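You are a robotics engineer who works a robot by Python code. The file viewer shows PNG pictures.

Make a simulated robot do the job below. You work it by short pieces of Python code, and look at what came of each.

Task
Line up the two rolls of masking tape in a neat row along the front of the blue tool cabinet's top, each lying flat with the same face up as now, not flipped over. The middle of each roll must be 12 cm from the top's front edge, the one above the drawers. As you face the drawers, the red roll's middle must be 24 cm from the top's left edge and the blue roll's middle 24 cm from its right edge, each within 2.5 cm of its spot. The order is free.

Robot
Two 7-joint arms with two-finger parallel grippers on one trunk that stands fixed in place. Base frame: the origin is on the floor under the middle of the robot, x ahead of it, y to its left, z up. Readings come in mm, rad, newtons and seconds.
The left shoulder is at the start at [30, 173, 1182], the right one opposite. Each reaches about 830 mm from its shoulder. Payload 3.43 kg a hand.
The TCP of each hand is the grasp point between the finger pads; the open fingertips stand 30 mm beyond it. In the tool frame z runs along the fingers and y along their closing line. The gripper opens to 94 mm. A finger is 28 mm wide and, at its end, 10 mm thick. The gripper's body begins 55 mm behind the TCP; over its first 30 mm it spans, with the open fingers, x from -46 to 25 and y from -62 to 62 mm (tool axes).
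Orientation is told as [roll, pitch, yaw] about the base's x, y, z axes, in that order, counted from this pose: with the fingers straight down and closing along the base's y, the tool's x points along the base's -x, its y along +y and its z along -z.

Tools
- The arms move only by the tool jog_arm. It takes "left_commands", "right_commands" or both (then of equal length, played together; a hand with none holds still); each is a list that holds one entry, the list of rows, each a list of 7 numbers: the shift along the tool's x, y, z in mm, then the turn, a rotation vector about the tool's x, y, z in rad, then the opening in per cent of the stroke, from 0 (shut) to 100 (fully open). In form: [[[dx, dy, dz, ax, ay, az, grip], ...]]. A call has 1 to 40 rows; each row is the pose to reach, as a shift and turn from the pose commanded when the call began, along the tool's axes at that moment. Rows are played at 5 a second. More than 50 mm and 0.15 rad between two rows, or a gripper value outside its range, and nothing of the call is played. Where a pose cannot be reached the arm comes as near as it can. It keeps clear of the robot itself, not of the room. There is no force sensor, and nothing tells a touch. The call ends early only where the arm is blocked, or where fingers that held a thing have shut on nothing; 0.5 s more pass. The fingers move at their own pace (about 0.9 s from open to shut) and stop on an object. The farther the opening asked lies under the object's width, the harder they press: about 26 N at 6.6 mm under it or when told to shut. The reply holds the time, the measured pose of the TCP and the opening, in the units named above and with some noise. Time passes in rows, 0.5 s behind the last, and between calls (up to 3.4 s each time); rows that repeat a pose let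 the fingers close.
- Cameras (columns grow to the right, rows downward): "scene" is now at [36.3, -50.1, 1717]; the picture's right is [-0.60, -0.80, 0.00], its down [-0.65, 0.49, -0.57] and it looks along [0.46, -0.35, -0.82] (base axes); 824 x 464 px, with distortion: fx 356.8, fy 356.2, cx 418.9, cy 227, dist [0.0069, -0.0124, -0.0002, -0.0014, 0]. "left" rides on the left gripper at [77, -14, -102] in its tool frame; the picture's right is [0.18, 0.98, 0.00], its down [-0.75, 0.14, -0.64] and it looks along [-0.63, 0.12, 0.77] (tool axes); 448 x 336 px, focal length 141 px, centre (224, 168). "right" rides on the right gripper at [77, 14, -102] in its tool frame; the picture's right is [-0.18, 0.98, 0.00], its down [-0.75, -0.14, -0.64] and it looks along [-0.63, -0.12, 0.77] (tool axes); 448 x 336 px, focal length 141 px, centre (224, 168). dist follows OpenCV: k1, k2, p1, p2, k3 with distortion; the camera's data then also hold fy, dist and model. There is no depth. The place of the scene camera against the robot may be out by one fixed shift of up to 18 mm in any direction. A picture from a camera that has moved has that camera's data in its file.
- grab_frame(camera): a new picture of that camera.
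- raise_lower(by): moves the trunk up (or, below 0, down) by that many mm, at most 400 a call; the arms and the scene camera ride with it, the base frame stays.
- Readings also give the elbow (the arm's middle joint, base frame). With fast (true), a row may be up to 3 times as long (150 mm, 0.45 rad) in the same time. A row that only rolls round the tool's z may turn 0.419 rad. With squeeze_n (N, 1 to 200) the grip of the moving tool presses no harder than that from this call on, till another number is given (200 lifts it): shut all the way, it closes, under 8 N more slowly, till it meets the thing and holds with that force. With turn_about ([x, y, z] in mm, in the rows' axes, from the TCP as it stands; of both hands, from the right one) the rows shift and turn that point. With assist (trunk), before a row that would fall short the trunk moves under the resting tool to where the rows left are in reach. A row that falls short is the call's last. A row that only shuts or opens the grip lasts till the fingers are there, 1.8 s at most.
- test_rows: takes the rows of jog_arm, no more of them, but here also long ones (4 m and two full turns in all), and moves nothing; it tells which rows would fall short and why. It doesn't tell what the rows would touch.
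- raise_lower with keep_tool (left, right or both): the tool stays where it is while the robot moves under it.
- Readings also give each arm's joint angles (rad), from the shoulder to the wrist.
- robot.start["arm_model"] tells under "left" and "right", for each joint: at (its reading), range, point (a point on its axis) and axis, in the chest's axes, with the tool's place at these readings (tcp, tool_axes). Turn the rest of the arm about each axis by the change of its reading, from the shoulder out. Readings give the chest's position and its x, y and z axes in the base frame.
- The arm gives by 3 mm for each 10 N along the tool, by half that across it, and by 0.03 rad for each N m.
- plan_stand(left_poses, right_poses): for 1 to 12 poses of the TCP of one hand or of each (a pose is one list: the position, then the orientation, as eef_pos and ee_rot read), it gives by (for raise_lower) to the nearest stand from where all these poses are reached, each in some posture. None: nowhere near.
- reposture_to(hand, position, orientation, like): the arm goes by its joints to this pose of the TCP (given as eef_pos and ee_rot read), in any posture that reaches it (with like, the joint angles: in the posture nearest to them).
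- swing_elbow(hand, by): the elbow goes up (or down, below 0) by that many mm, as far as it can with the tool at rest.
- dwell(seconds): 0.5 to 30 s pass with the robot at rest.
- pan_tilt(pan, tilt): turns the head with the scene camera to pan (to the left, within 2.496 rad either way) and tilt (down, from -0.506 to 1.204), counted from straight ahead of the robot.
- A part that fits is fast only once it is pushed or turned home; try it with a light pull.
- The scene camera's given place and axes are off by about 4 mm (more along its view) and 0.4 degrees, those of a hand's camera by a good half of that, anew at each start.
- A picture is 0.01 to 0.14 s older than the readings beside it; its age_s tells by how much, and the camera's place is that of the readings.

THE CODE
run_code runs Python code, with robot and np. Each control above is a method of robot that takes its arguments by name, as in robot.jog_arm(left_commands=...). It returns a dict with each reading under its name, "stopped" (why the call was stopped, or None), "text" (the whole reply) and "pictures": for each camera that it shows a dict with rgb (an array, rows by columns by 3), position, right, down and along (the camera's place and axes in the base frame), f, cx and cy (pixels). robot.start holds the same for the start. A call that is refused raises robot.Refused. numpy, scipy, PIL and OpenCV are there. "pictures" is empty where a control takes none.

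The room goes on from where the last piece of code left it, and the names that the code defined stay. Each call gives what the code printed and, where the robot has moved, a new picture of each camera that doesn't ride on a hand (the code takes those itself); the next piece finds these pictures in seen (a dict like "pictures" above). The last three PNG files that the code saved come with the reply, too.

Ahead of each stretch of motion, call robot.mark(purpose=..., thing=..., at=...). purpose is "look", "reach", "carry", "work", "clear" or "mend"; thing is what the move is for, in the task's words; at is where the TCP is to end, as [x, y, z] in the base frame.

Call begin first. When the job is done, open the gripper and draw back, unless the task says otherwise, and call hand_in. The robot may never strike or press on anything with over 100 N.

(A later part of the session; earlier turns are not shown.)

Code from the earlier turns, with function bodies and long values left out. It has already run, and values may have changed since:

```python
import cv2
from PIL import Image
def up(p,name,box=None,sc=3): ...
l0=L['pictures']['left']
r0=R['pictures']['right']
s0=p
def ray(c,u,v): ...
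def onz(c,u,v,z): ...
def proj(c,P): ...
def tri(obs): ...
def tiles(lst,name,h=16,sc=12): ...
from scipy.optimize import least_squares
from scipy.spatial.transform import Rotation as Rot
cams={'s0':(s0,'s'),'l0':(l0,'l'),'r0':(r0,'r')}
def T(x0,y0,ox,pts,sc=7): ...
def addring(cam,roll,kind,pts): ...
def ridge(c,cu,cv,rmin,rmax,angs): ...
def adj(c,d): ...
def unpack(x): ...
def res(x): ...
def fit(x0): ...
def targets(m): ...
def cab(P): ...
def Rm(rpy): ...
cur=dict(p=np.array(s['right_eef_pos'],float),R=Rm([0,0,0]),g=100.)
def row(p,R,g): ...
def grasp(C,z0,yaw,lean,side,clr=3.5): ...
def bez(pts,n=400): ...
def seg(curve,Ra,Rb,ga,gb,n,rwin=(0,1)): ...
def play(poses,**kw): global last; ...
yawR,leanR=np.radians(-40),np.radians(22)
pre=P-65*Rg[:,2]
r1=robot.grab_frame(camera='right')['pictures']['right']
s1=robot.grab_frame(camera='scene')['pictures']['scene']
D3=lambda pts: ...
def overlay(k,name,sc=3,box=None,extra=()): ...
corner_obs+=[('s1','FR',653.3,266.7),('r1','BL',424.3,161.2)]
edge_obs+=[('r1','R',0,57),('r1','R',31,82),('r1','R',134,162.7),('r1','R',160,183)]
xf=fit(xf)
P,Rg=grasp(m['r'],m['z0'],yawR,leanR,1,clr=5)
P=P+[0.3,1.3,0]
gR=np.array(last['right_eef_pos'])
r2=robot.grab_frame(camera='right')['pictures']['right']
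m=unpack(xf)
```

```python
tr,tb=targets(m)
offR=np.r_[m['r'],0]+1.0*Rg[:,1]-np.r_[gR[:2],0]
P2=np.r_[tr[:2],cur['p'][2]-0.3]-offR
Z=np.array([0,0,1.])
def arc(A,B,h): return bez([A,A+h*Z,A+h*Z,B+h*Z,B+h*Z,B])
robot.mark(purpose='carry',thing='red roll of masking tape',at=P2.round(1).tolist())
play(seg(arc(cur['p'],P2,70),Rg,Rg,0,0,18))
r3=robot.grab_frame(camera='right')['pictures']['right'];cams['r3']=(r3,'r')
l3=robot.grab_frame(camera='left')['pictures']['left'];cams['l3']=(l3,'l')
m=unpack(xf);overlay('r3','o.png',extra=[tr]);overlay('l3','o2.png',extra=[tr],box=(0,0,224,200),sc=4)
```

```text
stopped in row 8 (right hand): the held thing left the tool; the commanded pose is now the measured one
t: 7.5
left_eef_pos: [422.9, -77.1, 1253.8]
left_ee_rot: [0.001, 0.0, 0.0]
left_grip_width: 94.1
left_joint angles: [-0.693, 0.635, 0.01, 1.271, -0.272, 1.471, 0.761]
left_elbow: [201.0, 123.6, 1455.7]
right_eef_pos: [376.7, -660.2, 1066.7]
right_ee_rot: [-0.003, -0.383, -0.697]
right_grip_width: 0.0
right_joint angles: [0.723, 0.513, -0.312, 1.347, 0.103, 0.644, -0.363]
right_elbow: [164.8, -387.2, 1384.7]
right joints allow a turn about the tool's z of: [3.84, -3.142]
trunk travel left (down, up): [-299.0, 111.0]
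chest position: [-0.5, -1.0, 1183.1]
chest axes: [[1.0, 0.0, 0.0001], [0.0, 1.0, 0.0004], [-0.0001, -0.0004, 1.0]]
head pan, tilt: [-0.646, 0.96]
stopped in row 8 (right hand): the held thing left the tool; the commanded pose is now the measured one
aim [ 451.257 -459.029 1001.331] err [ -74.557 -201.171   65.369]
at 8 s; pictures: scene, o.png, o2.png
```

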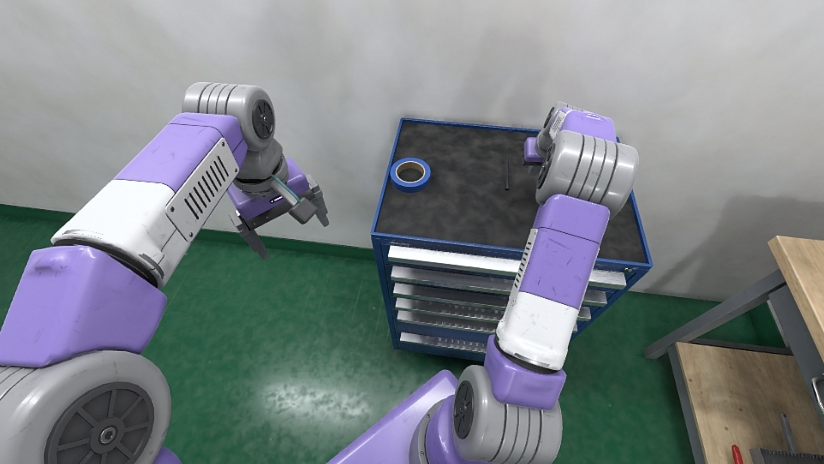

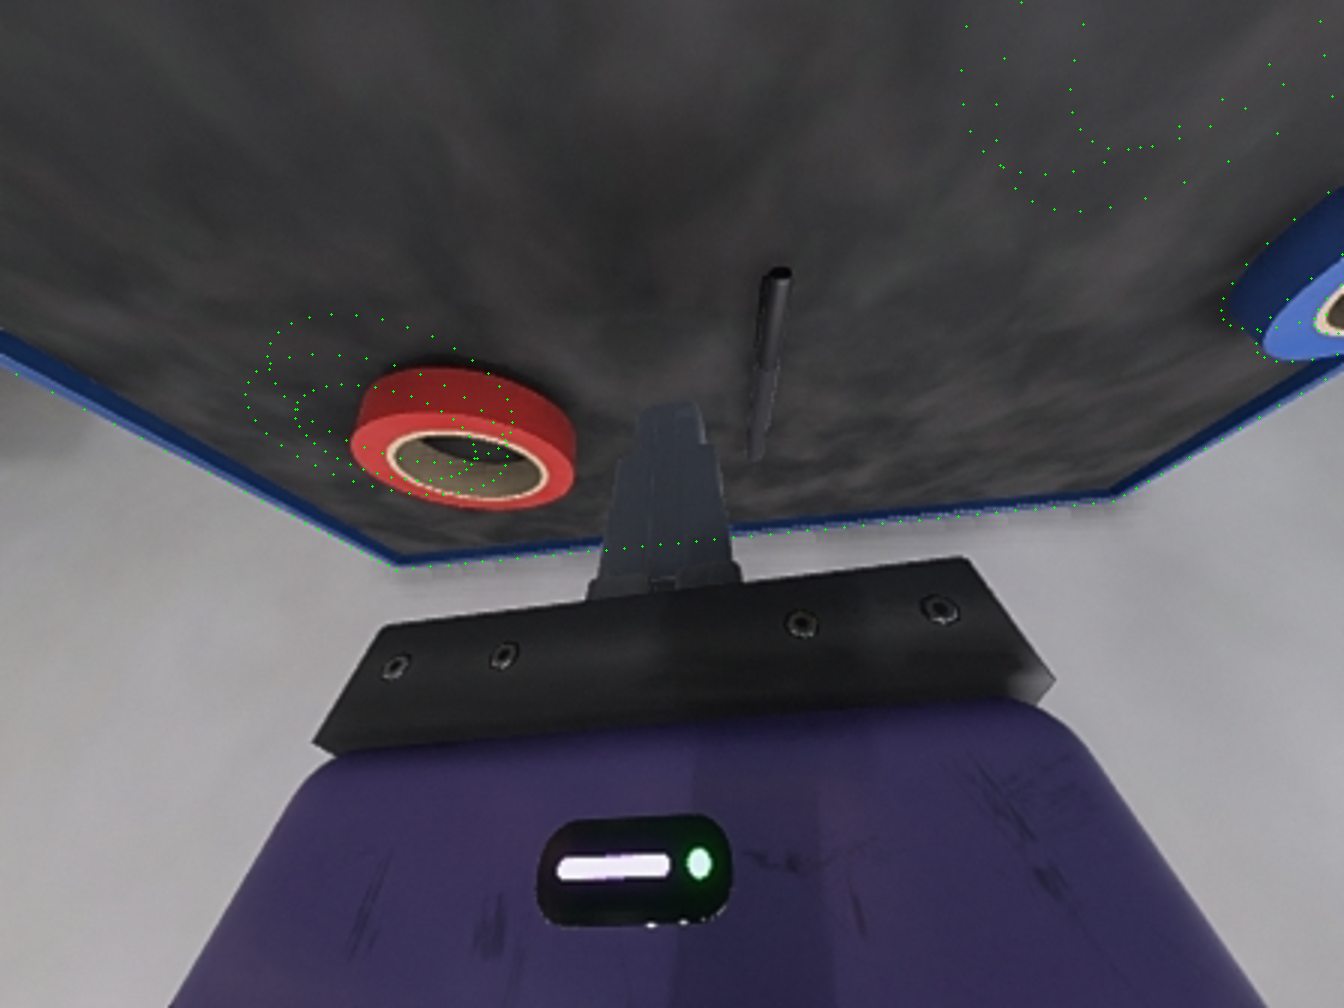

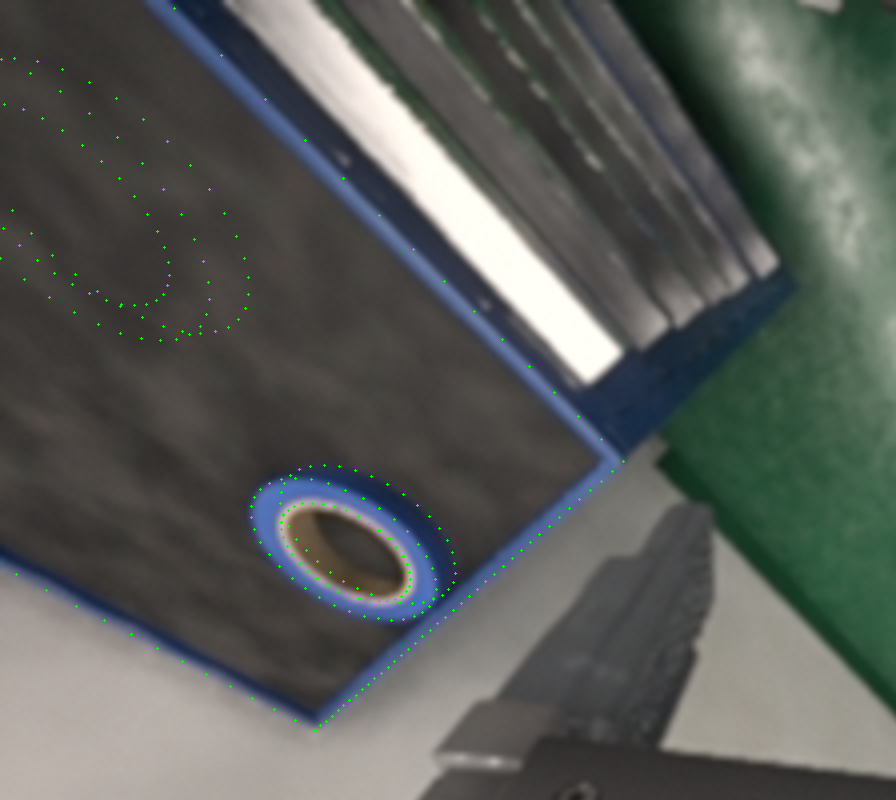

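```python
def sync():
    cur['p']=np.array(last['right_eef_pos'],float);cur['R']=Rm(last['right_ee_rot'])
sync()
def avg(cam,n=6):
    fs=[robot.grab_frame(camera=cam)['pictures'][cam] for _ in range(n)]
    q=dict(fs[-1]);q['rgb']=np.mean([f['rgb'] for f in fs],0).round().astype(np.uint8);return q
def gam(c,g=0.6):
    q=dict(c);q['rgb']=(255*(c['rgb']/255.)**g).astype(np.uint8);return q
r4=avg('right');cams['r4']=(r4,'r');m=unpack(xf)
up(gam(r2),'a.png',(105,85,275,205),8)
up(gam(r4),'b.png',(105,105,275,205),8)
tiles([(gam(r0),165,175),(gam(r0),295,155),(gam(s0),592,220),(gam(s0),252,235),(gam(l0),155,155),(gam(l0),285,170),(gam(r1),185,170),(gam(r1),272,158)],'t.png',h=35,sc=6)
```

```text
at 9 s; pictures: a.png, b.png, t.png
```

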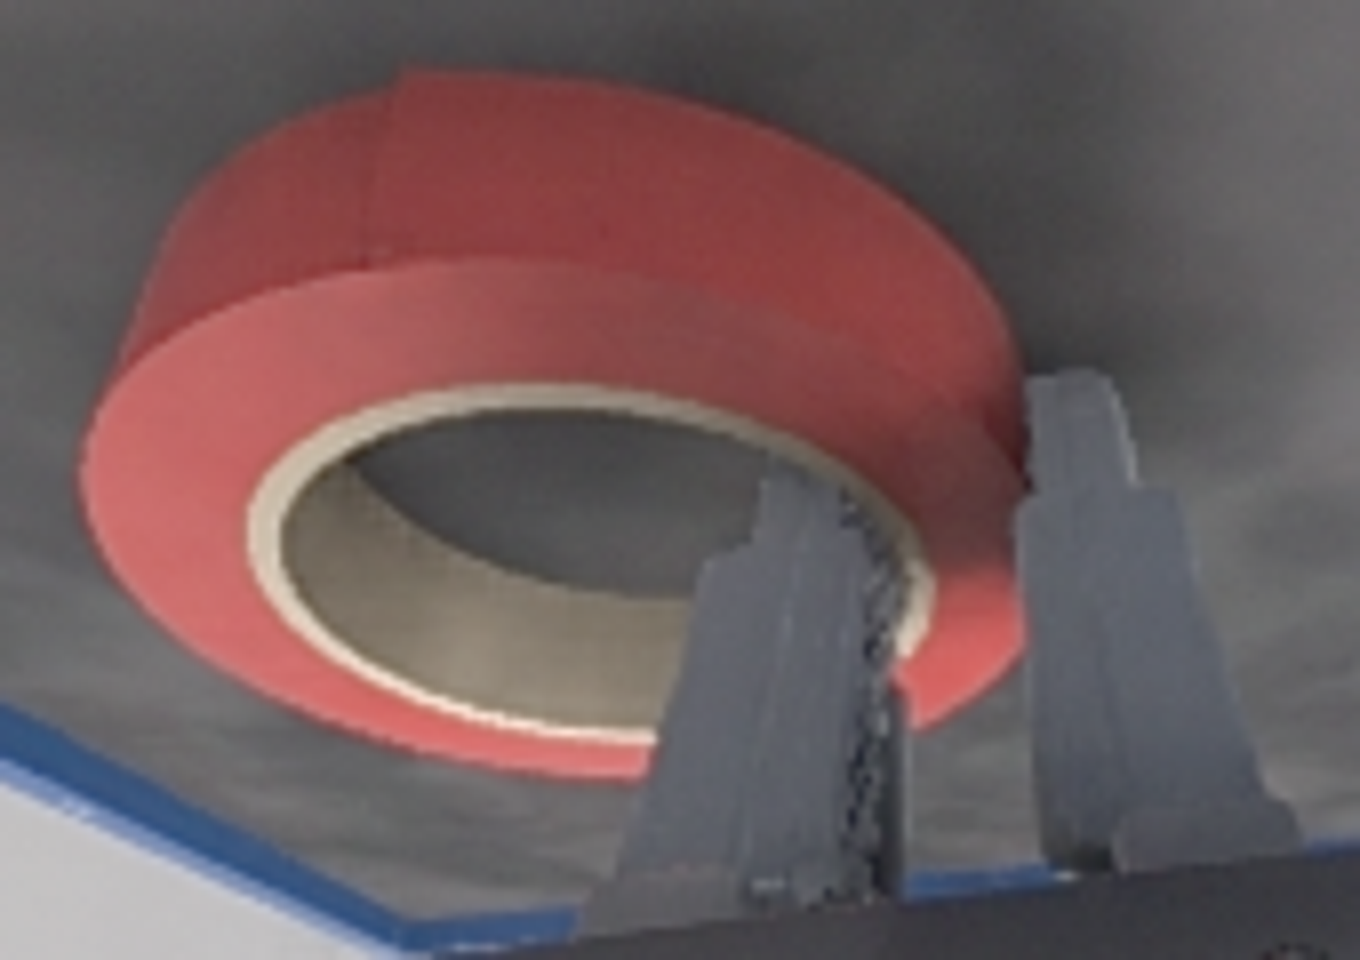

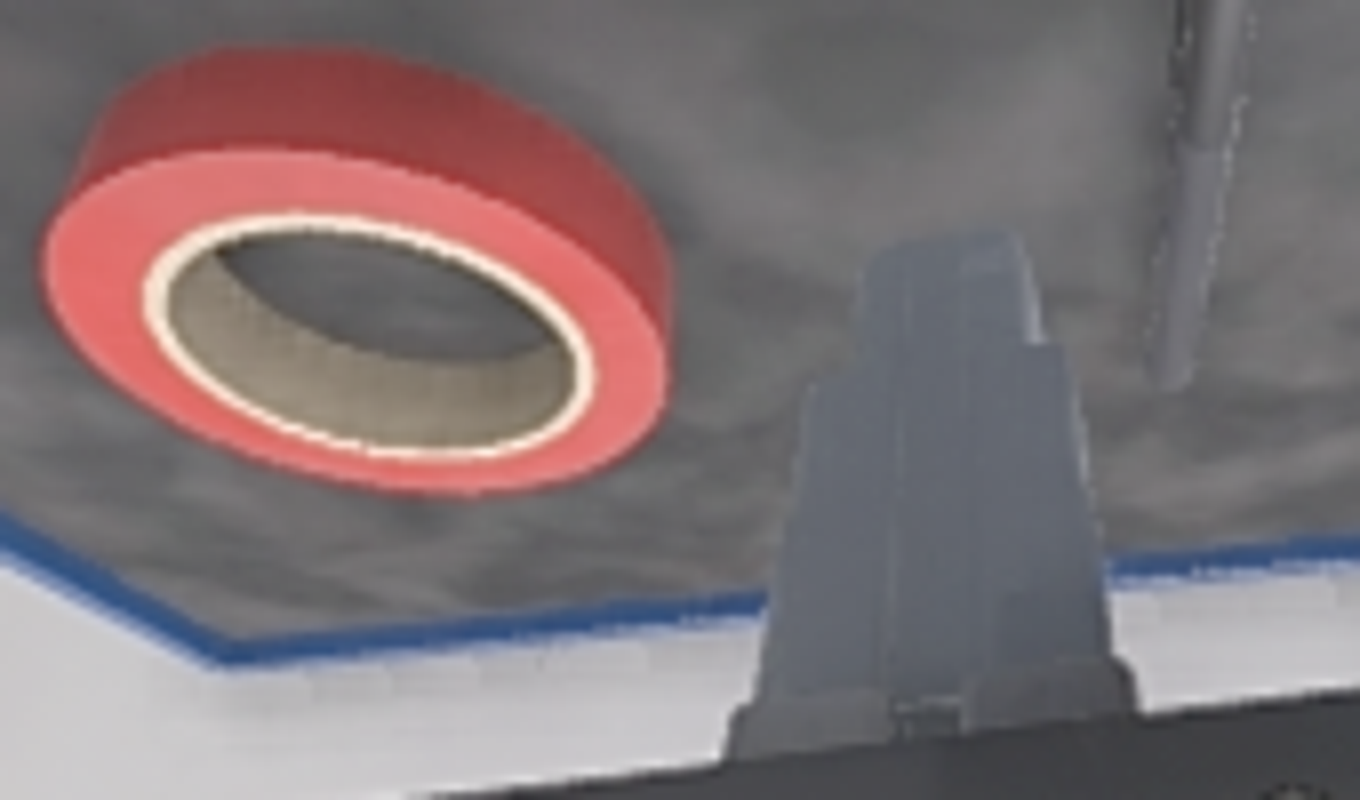

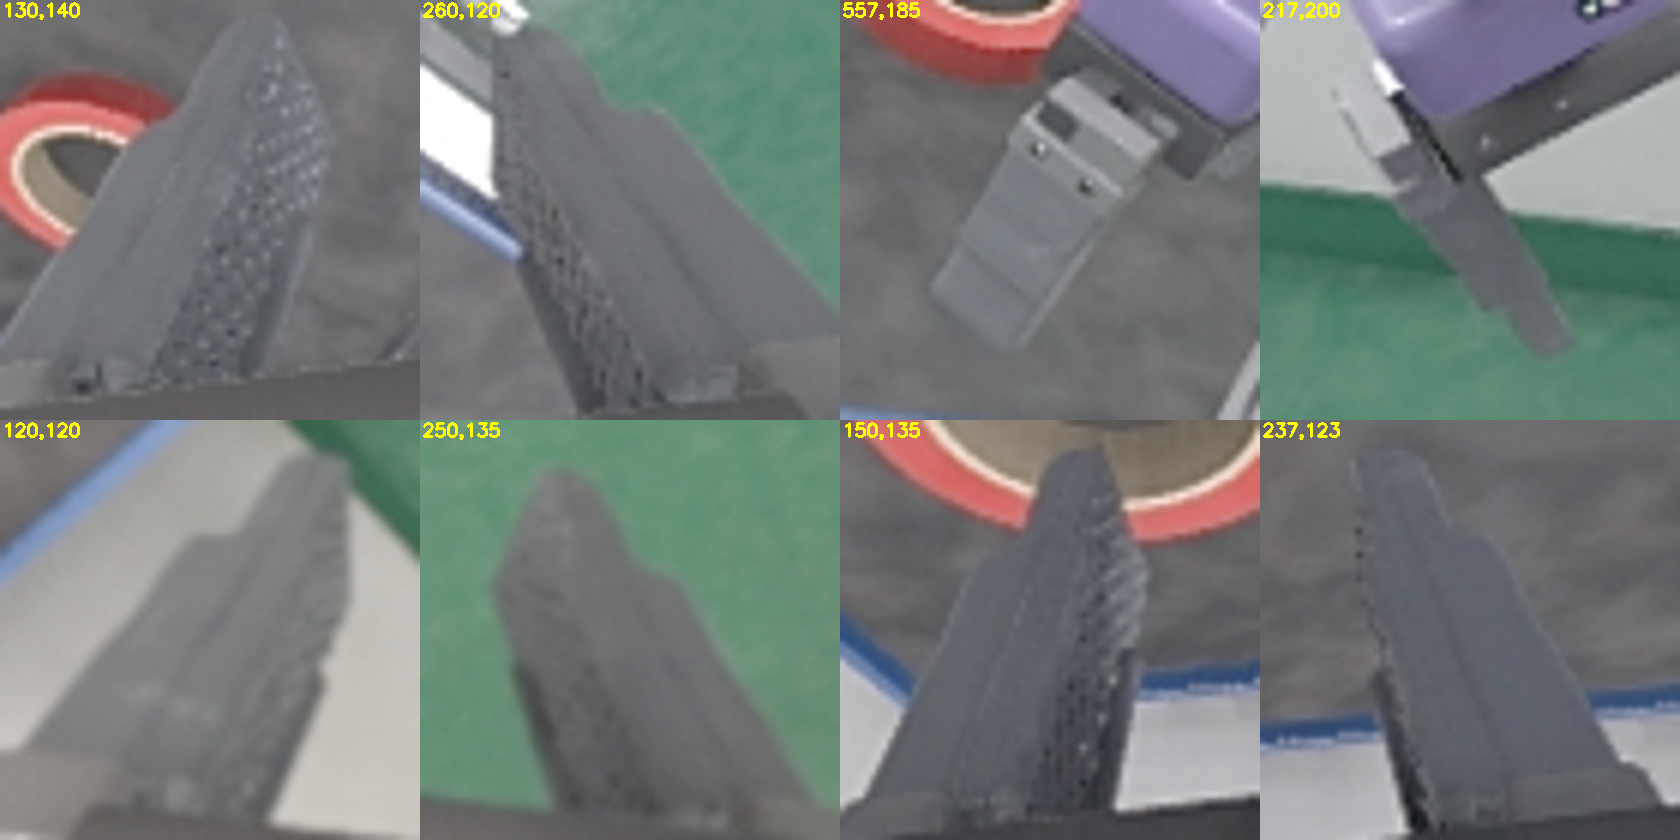

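```python
toolcam=dict(position=np.array([77,14,-102.]),right=np.array([-.1838,.983,0]),down=np.array([-.7537,-.1411,-.6419]),along=np.array([-.6311,-.1177,.7668]),f=141.3,cx=224,cy=168)
def ony(uv,y):
    o,d=ray(toolcam,*uv);return o+d*(y-o[1])/d[1]
print(ony((130+280/6,140+17/6),-47),ony((130+335/6,140+140/6),-47),ony((260+72/6,120+35/6),47),ony((260+75/6,120+190/6),47))
for y in(-47,47,0):print(proj(toolcam,[[14,y,30],[-14,y,30]]).ravel())
D8=lambda pts,x0,y0:[(x0+a/8,y0+b/8) for a,b in pts]
def fitroll(c,core,top,bot,C0,tilt=False,Ro=None):
    Ro=Ro or m['Ro']
    def r_(x):
        n=np.r_[x[3:5],1] if tilt else Z.copy();n=n/np.linalg.norm(n);out=[]
        for pts,rad,dz in((core,m['Rc'],0),(top,Ro,0),(bot,Ro,-24)):
            C=x[:3]+dz*n
            for uv in pts:
                o,d=ray(c,*uv);Pp=o+d*((C-o)@n)/(d@n);out.append(np.linalg.norm(Pp-C)-rad)
        return out
    f=least_squares(r_,np.r_[C0,[0,0]] if tilt else C0,loss='soft_l1');return f.x,np.std(f.fun)
core=ridge(r4,151,147,10,32,range(0,360,20));top=D8([(42,265),(270,148),(668,380),(460,496),(520,213),(170,415)],105,105);bot=D8([(300,44),(520,115),(170,62)],105,105)
print('now',fitroll(m['c']['r4'],core,top,bot,[360,-810,988]),fitroll(m['c']['r4'],core,top,bot,[360,-810,988],True))
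redC=fitroll(m['c']['r4'],core,top,bot,[360,-810,988])[0];print(cab(redC))
core=D8([(262,530),(330,440),(540,393),(720,422),(850,492),(923,600),(640,738),(500,728),(350,665)],105,85);top=D8([(80,480),(200,322),(500,255),(1028,600),(620,778),(300,705),(960,705)],105,85);bot=D8([(560,72),(780,140),(940,260),(300,112)],105,85)
print('gripped',fitroll(m['c']['r2'],core,top,bot,[313,-804,988],True),m['r'],m['zt'])
print(tri([(m['c']['r1'],1100/3,183/3),(m['c']['r2'],1291/3,215/3),(m['c']['r4'],779/3,272/3)]))
print(tri([(m['c']['r1'],931/3,424/3),(m['c']['r2'],981/3,494/3),(m['c']['r4'],756/3,457/3)]))
```

```text
[ 14.058 -47.     25.409] [-12.683 -47.     24.976] [17.138 47.    20.421] [-7.88  47.    15.589]
[177.856 140.685 187.158 161.578]
[269.369 124.81  268.888 149.009]
[221.838 133.055 226.613 155.51 ]
now (array([ 343.438, -793.991,  986.796]), np.float64(0.7018390479361896)) (array([ 343.252, -793.317,  987.328,   -0.007,   -0.005]), np.float64(0.6616341129618668))
[508.544 266.839]
gripped (array([ 314.54 , -803.934,  986.986,   -0.011,    0.001]), np.float64(0.9193414186949963)) [ 313.542 -804.046] 987.8133595787557
(array([ 414.594, -626.013,  969.129]), [np.float64(0.14155518160678304), np.float64(0.7564059841051258), np.float64(0.6473042851636028)])
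(array([ 511.569, -719.166,  967.934]), [np.float64(1.3554201060452036), np.float64(1.1216248218685236), np.float64(0.4962417840786373)])
at 9 s; pictures: none, as the robot has not moved
```

```python
def play(poses,**kw):
    global last
    last=robot.jog_arm(right_commands=[[row(*q) for q in poses]],**kw)
    cur['p'],cur['R'],cur['g']=poses[-1]
    print(last['stopped'],{k:last[k] for k in last if k.startswith('right') or k in('t','chest position')});print('aim',cur['p'],'err',np.array(last['right_eef_pos'])-cur['p'])
    if last['stopped']: sync()
    return last
z0=963.3
yawR,leanR=np.radians(-29.5),np.radians(19)
P,Rg=grasp(redC,z0,yawR,leanR,1,clr=0.3)
poses=seg(bez([cur['p'],P+70*Z,P+60*Z,P]),cur['R'],Rg,60,60,13,rwin=(0,0.65))
t=robot.test_rows(right_commands=[[row(*q) for q in poses]]);print(P,np.linalg.norm(P-205*Rg[:,2]-[30,-173.4,1183]),t['text'])
if 'every row is in reach' in t['text']:
    robot.mark(purpose='mend',thing='red roll of masking tape',at=P.round(1).tolist())
    play(poses)
    r5=avg('right',2);cams['r5']=(r5,'r');m=unpack(xf);m['r']=redC[:2];overlay('r5','o.png');up(gam(r5),'a.png',(105,85,295,205),7)
```

```text
[ 360.894 -751.589  996.524] 609.7992007762507 every row is in reach
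None {'t': 11.7, 'right_eef_pos': [360.5, -751.9, 995.8], 'right_ee_rot': [0.001, -0.331, -0.513], 'right_grip_width': 56.8, 'right_joint angles': [1.023, 0.932, -0.171, 0.663, 0.202, 0.97, -0.688], 'right_elbow': [170.8, -455.3, 1252.4], "right joints allow a turn about the tool's z of": [3.84, -2.443], 'chest position': [-0.4, -0.6, 1183.1]}
aim [ 360.894 -751.589  996.524] err [-0.394 -0.311 -0.724]
at 12 s; pictures: scene, o.png, a.png
```

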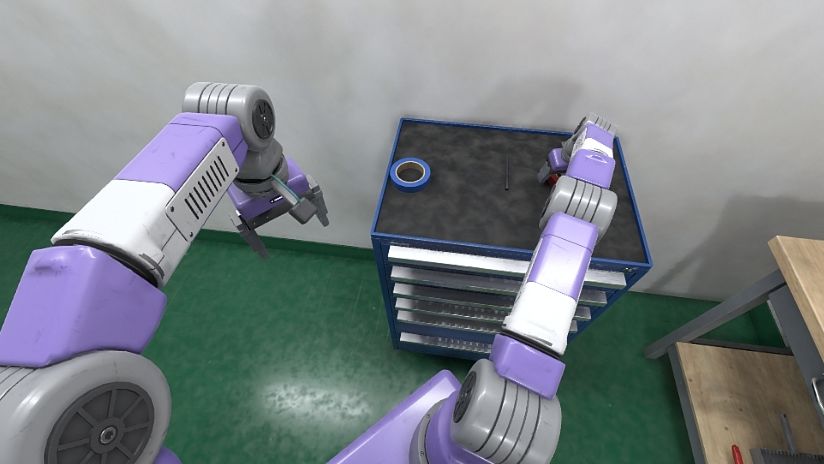

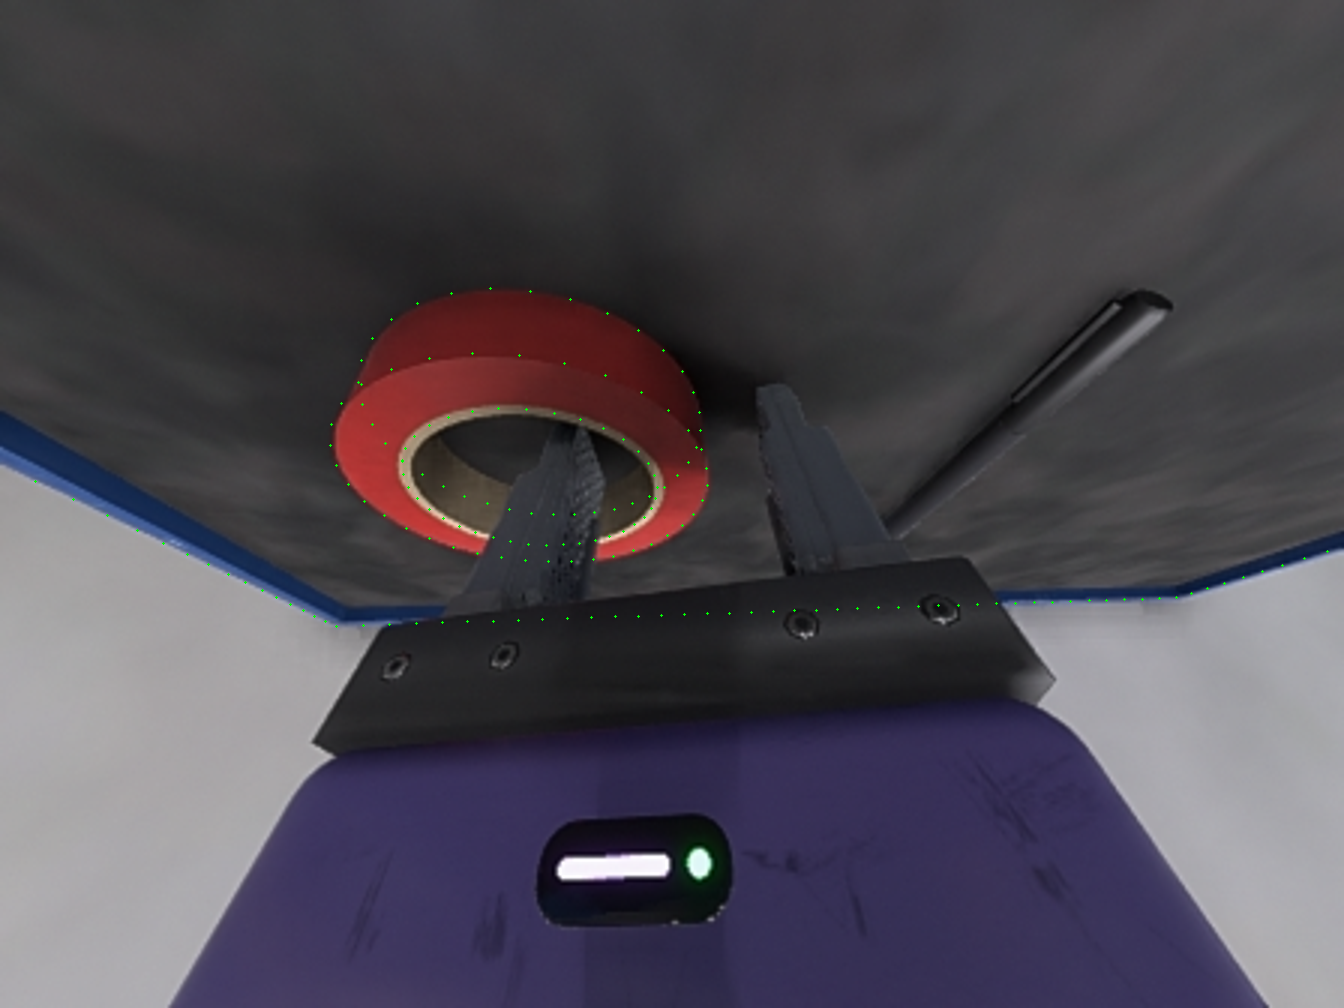

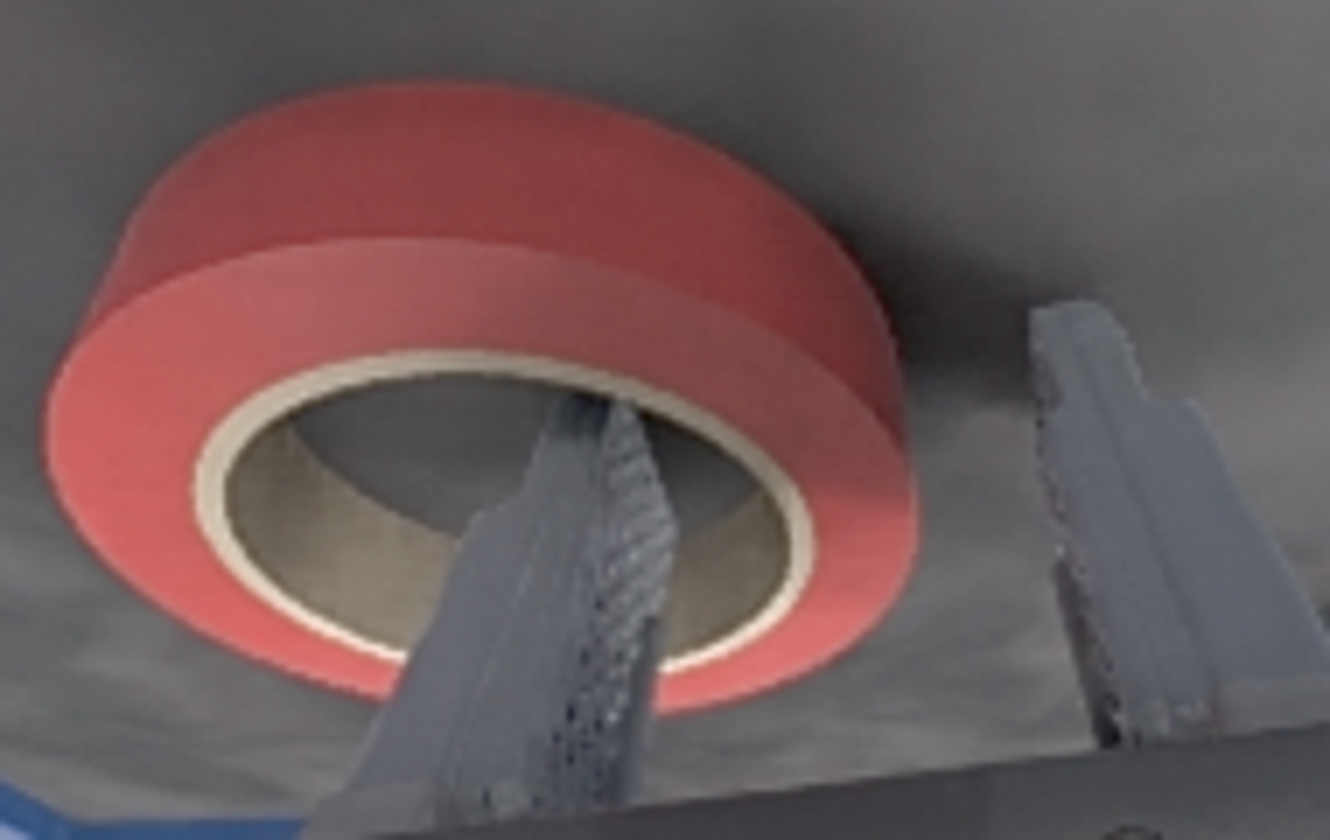

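```python
play([(cur['p'],Rg,0)])
gR=np.array(last['right_eef_pos']);Pg=cur['p'].copy()
r6=avg('right',1)
off=np.r_[Pg[:2]-redC[:2],0]
def uncab(a,b,z): q=m['FL']+a*m['er']+b*m['eb'];q[2]=z;return q
P2=np.r_[tr[:2],Pg[2]]+off
mid=uncab(503,215,Pg[2]+14)+off
robot.mark(purpose='carry',thing='red roll of masking tape',at=P2.round(1).tolist())
play(seg(bez([Pg,Pg+14*Z,Pg+14*Z,mid]),Rg,Rg,0,0,7))
r7=avg('right',1)
Image.fromarray(np.hstack([gam(q)['rgb'][70:215,95:285] for q in(r6,r7)])).resize((1520,580),Image.BICUBIC).save('a.png')
```

```text
None {'t': 12.6, 'right_eef_pos': [360.6, -751.9, 995.8], 'right_ee_rot': [0.001, -0.334, -0.514], 'right_grip_width': 19.9, 'right_joint angles': [1.025, 0.934, -0.171, 0.661, 0.204, 0.97, -0.689], 'right_elbow': [170.8, -455.3, 1252.4], "right joints allow a turn about the tool's z of": [3.84, -2.443], 'chest position': [-0.4, -0.6, 1183.1]}
aim [ 360.894 -751.589  996.524] err [-0.294 -0.311 -0.724]
None {'t': 14.3, 'right_eef_pos': [327.3, -710.2, 1010.3], 'right_ee_rot': [0.001, -0.334, -0.514], 'right_grip_width': 19.9, 'right_joint angles': [1.007, 0.668, -0.161, 1.154, 0.206, 0.747, -0.75], 'right_elbow': [148.0, -436.2, 1333.4], "right joints allow a turn about the tool's z of": [4.189, -2.793], 'chest position': [-0.4, -0.6, 1183.1]}
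aim [ 328.081 -711.075 1010.524] err [-0.781  0.875 -0.224]
at 14 s; pictures: scene, a.png
```

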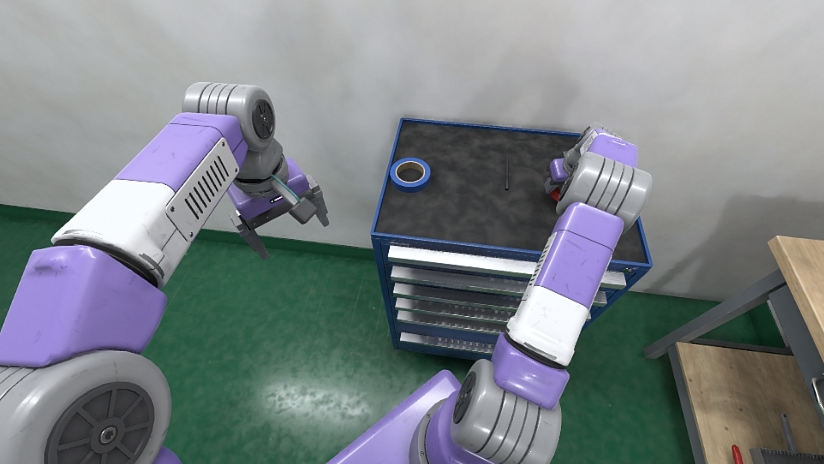

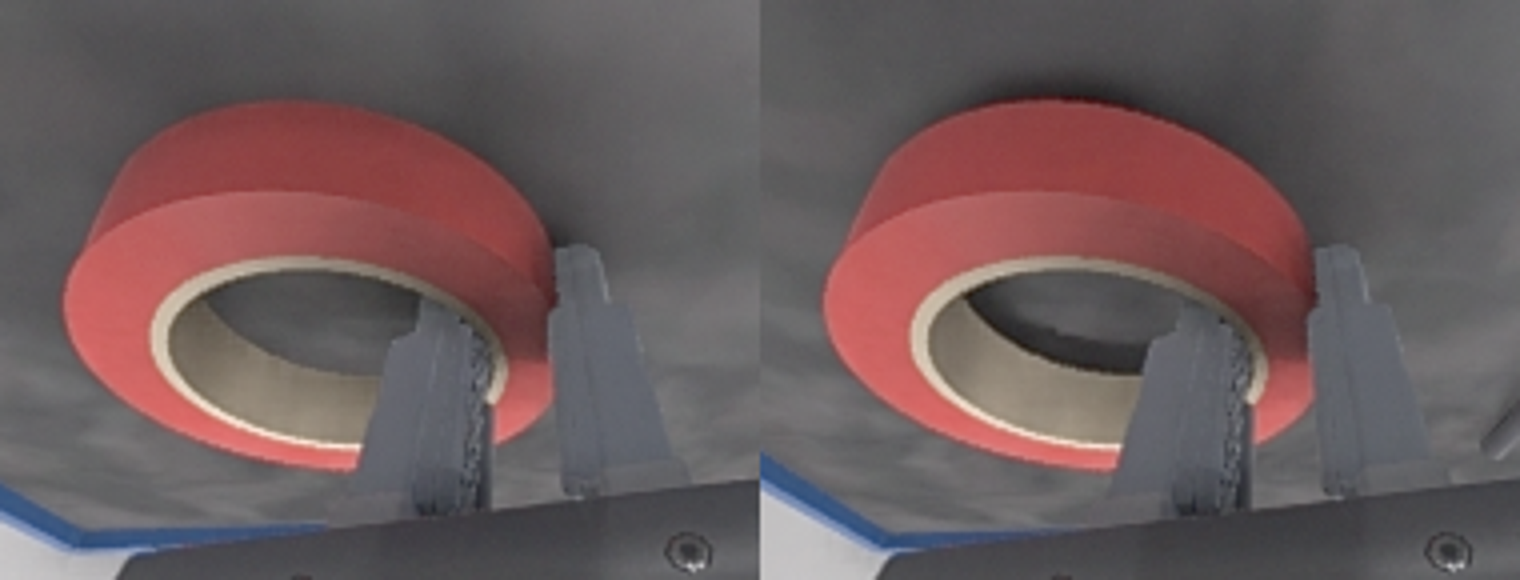

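```python
h=Pg[2]+20
curve=bez([cur['p'],uncab(490,110,h)+off,uncab(430,105,h)+off,uncab(300,112,h)+off,P2+22*Z,P2])
cc=np.array([cab(q-off) for q in curve]);pen=cab(np.array([414.6,-626]))
print('pen clearance',np.linalg.norm(cc-pen,axis=1).min()-57,'front',cc[:,1].min()-57)
play(seg(curve,Rg,Rg,0,0,16))
r8=avg('right',1);cams['r8']=(r8,'r');l8=avg('left',1);cams['l8']=(l8,'l')
m=unpack(xf);m['r']=tr[:2];overlay('r8','o.png');overlay('l8','o2.png',box=(0,0,224,200),sc=4)
```

```text
pen clearance 27.891269419267886 front 56.78934099735727
None {'t': 17.8, 'right_eef_pos': [446.1, -458.4, 997.5], 'right_ee_rot': [0.0, -0.334, -0.514], 'right_grip_width': 19.9, 'right_joint angles': [0.213, 0.532, -0.475, 1.817, -0.056, 0.309, -0.052], 'right_elbow': [211.7, -314.9, 1407.9], "right joints allow a turn about the tool's z of": [4.014, -3.84], 'chest position': [-0.3, -0.7, 1183.1]}
aim [ 446.397 -457.707  996.524] err [-0.297 -0.693  0.976]
at 18 s; pictures: scene, o.png, o2.png
```

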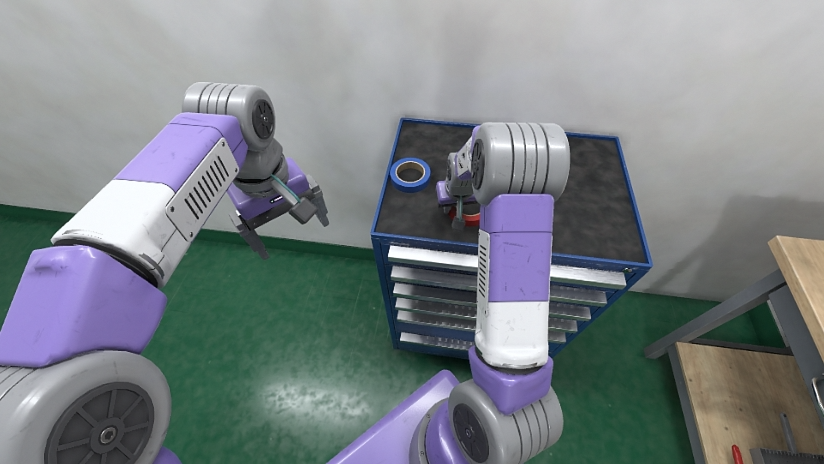

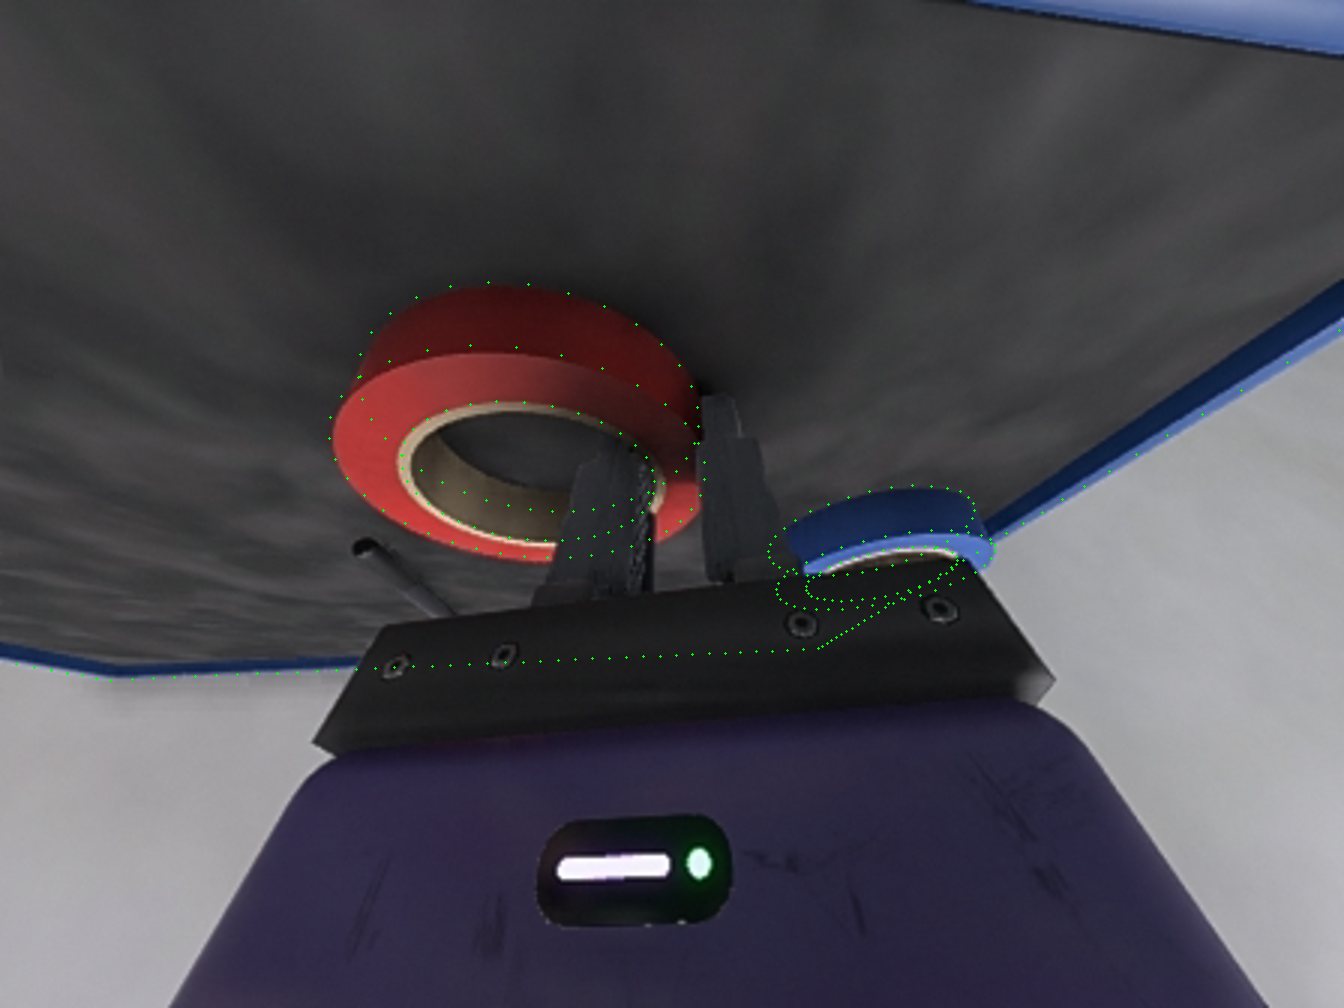

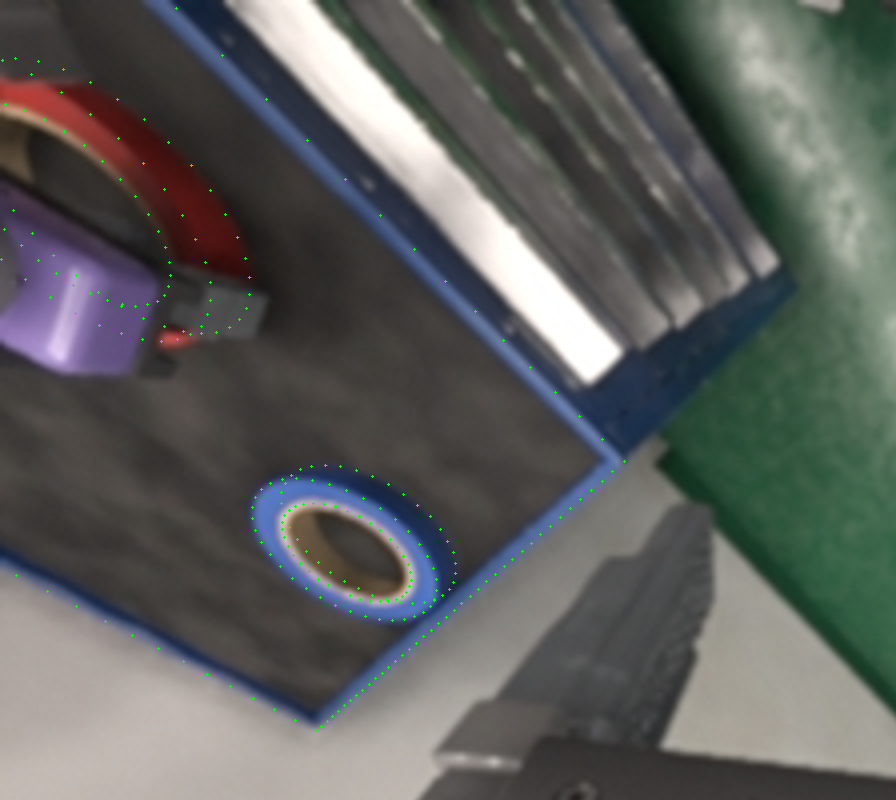

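```python
yawB=np.radians(-85)
P3,Rb=grasp(m['b'],z0,yawB,0,-1,clr=1.5)
A=cur['p'].copy();pre=P3+50*Z
poses=seg(bez([A,A+85*Z,A+85*Z,pre+35*Z,pre]),Rg,Rb,60,60,16,rwin=(0.17,0.98))
t=robot.test_rows(right_commands=[[row(*q) for q in poses+[(P3,Rb,60)]]]);print(t['text'])
print(max(Rot.from_matrix(a[1].T@b[1]).magnitude() for a,b in zip(poses,poses[1:])));print(np.array([q[0]-A for q in poses[:7]]))
if 'every row is in reach' in t['text']:
    robot.mark(purpose='clear',thing='red roll of masking tape',at=A.round(1).tolist())
    play([(A,Rg,60)])
    robot.mark(purpose='reach',thing='blue roll of masking tape',at=P3.round(1).tolist())
    play(poses)
    r9=avg('right',1);cams['r9']=(r9,'r');l9=avg('left',1);cams['l9']=(l9,'l')
    m=unpack(xf);m['r']=tr[:2];overlay('r9','o.png');overlay('l9','o2.png',box=(0,0,224,200),sc=4)
```

```text
every row is in reach
0.11739064562120555
[[ 0.     0.     2.171]
 [ 0.008  0.001  8.306]
 [ 0.088  0.008 17.839]
 [ 0.507  0.044 30.196]
 [ 2.121  0.183 44.727]
 [ 7.396  0.638 60.087]
 [19.942  1.719 71.831]]
None {'t': 18.6, 'right_eef_pos': [446.1, -458.5, 997.6], 'right_ee_rot': [0.001, -0.334, -0.514], 'right_grip_width': 56.4, 'right_joint angles': [0.213, 0.532, -0.473, 1.815, -0.056, 0.309, -0.054], 'right_elbow': [211.7, -314.9, 1407.9], "right joints allow a turn about the tool's z of": [4.014, -3.84], 'chest position': [-0.4, -0.6, 1183.1]}
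aim [ 446.397 -457.707  996.524] err [-0.297 -0.793  1.076]
None {'t': 22.2, 'right_eef_pos': [568.6, -446.3, 1043.6], 'right_ee_rot': [-0.002, -0.001, -1.489], 'right_grip_width': 56.4, 'right_joint angles': [0.208, 1.037, -0.639, 0.686, 0.243, 1.335, 0.932], 'right_elbow': [312.4, -296.2, 1282.9], "right joints allow a turn about the tool's z of": [2.269, -4.189], 'chest position': [-0.3, -0.7, 1183.1]}
aim [ 568.755 -447.159 1044.8  ] err [-0.155  0.859 -1.2  ]
at 22 s; pictures: scene, o.png, o2.png
```

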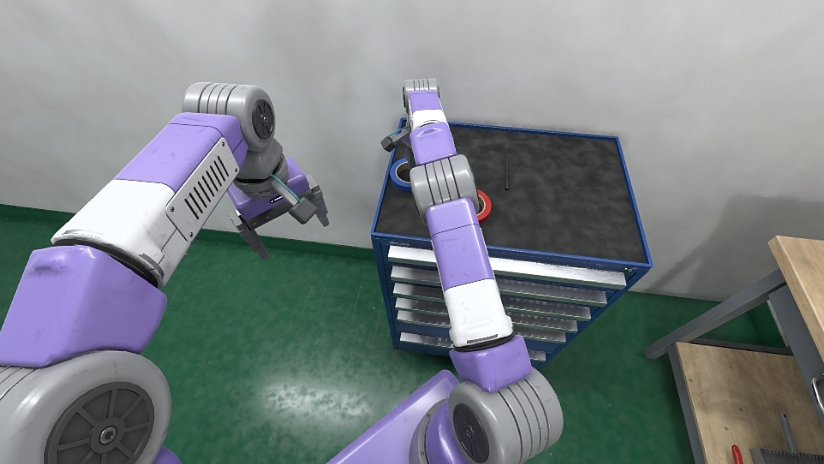

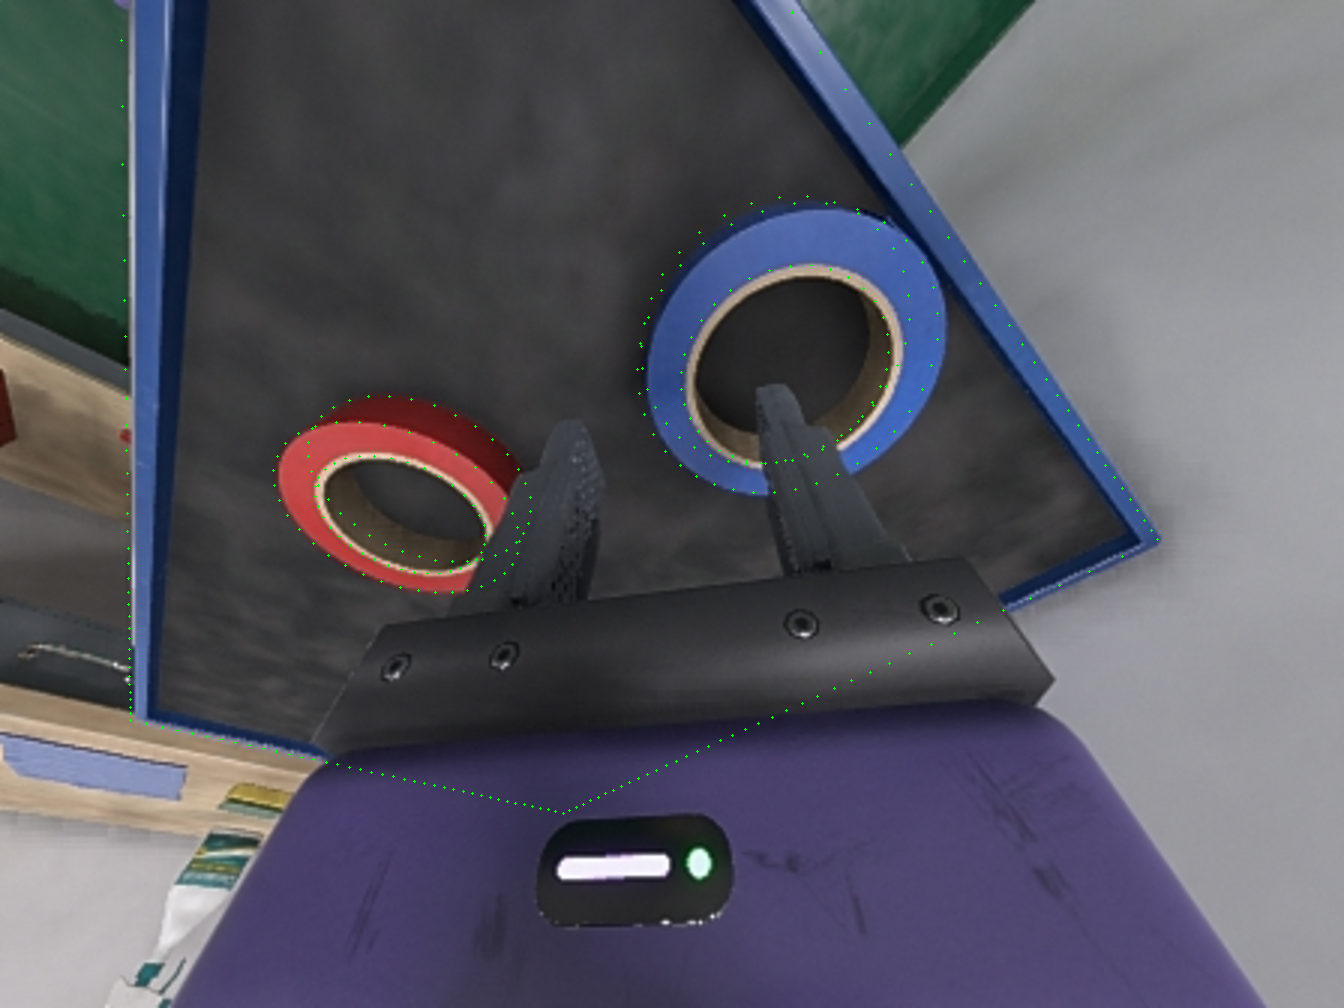

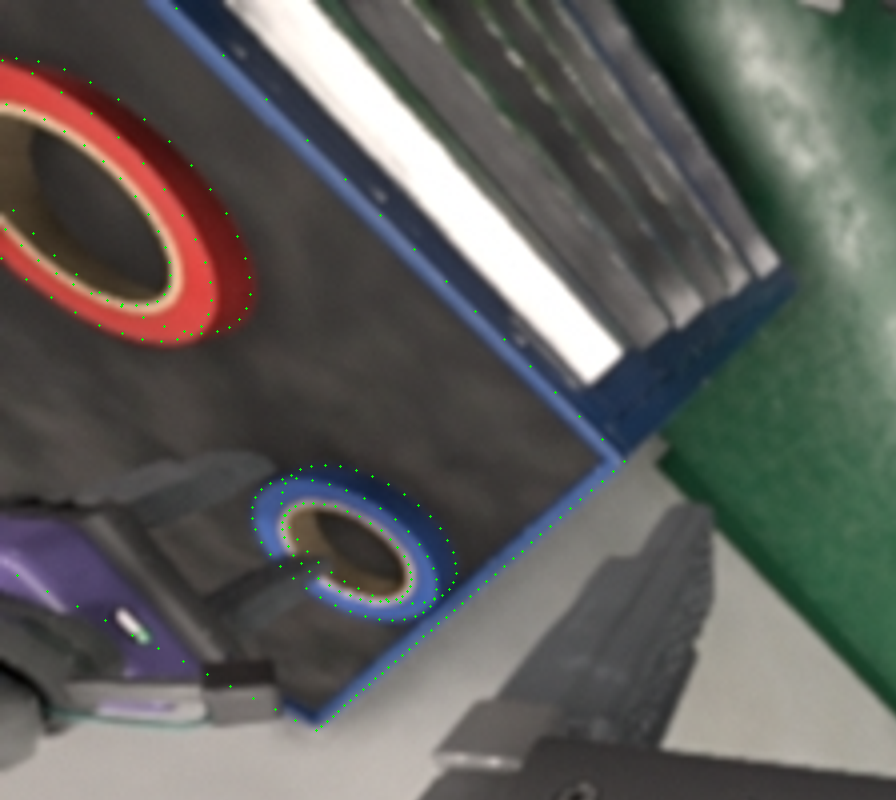

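```python
core=ridge(r9,265,121.5,24,44,[0,20,40,120,140,160,180,200,220,240,260,280,300,320,340])
top=D3([(647,380),(830,208),(946,320),(755,495),(700,260),(900,430)])
fb=fitroll(m['c']['r9'],core,top,[],[614,-443,987]);print(fb)
addring('r9','b','core',core);addring('r9','b','top',top)
corner_obs+=[('r9','FR',133/3,721/3),('r9','BL',1161/3,541/3)]
edge_obs+=[('r9','F',130/3,30/3),('r9','F',131/3,350/3),('r9','L',797/3,0),('r9','L',1000/3,300/3)]
xf=fit(xf);m=unpack(xf)
P3,Rb=grasp(m['b'],z0,yawB,0,-1,clr=1.8)
P3+=-0.7*Rb[:,1]
robot.mark(purpose='reach',thing='blue roll of masking tape',at=P3.round(1).tolist())
play(seg(bez([cur['p'],P3+25*Z,P3]),Rb,Rb,60,60,6)+[(P3,Rb,0)])
gB=np.array(last['right_eef_pos']);ra=avg('right',1)
if not last['stopped'] and 17<last['right_grip_width']<25:
    tr2,tb=targets(m);offB=np.r_[P3[:2]-m['b'],0];P4=np.r_[tb[:2],gB[2]-0.3]+offB
    robot.mark(purpose='carry',thing='blue roll of masking tape',at=P4.round(1).tolist())
    play(seg(bez([P3,P3+10*Z,P3+18*Z+4*m['er']]),Rb,Rb,0,0,4))
rb=avg('right',1)
Image.fromarray(np.hstack([gam(q)['rgb'][50:215,180:370] for q in(ra,rb)])).resize((1520,660),Image.BICUBIC).save('a.png')
```

```text
(array([ 617.059, -443.876,  989.543]), np.float64(0.7606937669100258))
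FLx 515.603 +- 1.162
FLy -246.074 +- 1.324
zrim 971.672 +- 1.87
th -0.786 +- 0.002
W 679.244 +- 1.708
D 459.438 +- 1.567
bx 616.436 +- 0.986
by -444.974 +- 1.044
rx 313.669 +- 1.059
ry -805.497 +- 1.192
zt 986.642 +- 2.024
z0 961.964 +- 2.221
Ro 56.519 +- 0.459
Rc 39.992 +- 0.309
[[-8.326 -1.066  5.514  0.    -0.003  0.004]
 [-0.222  1.03   0.291 -0.001  0.001 -0.002]
 [-0.495 -0.447  1.88   0.001  0.001  0.002]] 0.4638630507188465 1.8288889163594457
None {'t': 24.5, 'right_eef_pos': [570.1, -449.3, 994.1], 'right_ee_rot': [0.001, -0.003, -1.486], 'right_grip_width': 19.6, 'right_joint angles': [0.243, 1.108, -0.621, 0.696, 0.253, 1.246, 0.925], 'right_elbow': [319.6, -301.5, 1262.1], "right joints allow a turn about the tool's z of": [2.269, -4.189], 'chest position': [-0.4, -0.6, 1183.1]}
aim [ 570.412 -449.001  995.1  ] err [-0.312 -0.299 -1.   ]
None {'t': 25.7, 'right_eef_pos': [568.1, -453.0, 1013.2], 'right_ee_rot': [-0.001, -0.001, -1.486], 'right_grip_width': 19.5, 'right_joint angles': [0.232, 1.073, -0.625, 0.707, 0.244, 1.272, 0.922], 'right_elbow': [312.5, -301.8, 1271.7], "right joints allow a turn about the tool's z of": [2.269, -4.189], 'chest position': [-0.3, -0.7, 1183.1]}
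aim [ 567.582 -451.828 1013.1  ] err [ 0.518 -1.172  0.1  ]
at 26 s; pictures: scene, a.png
```

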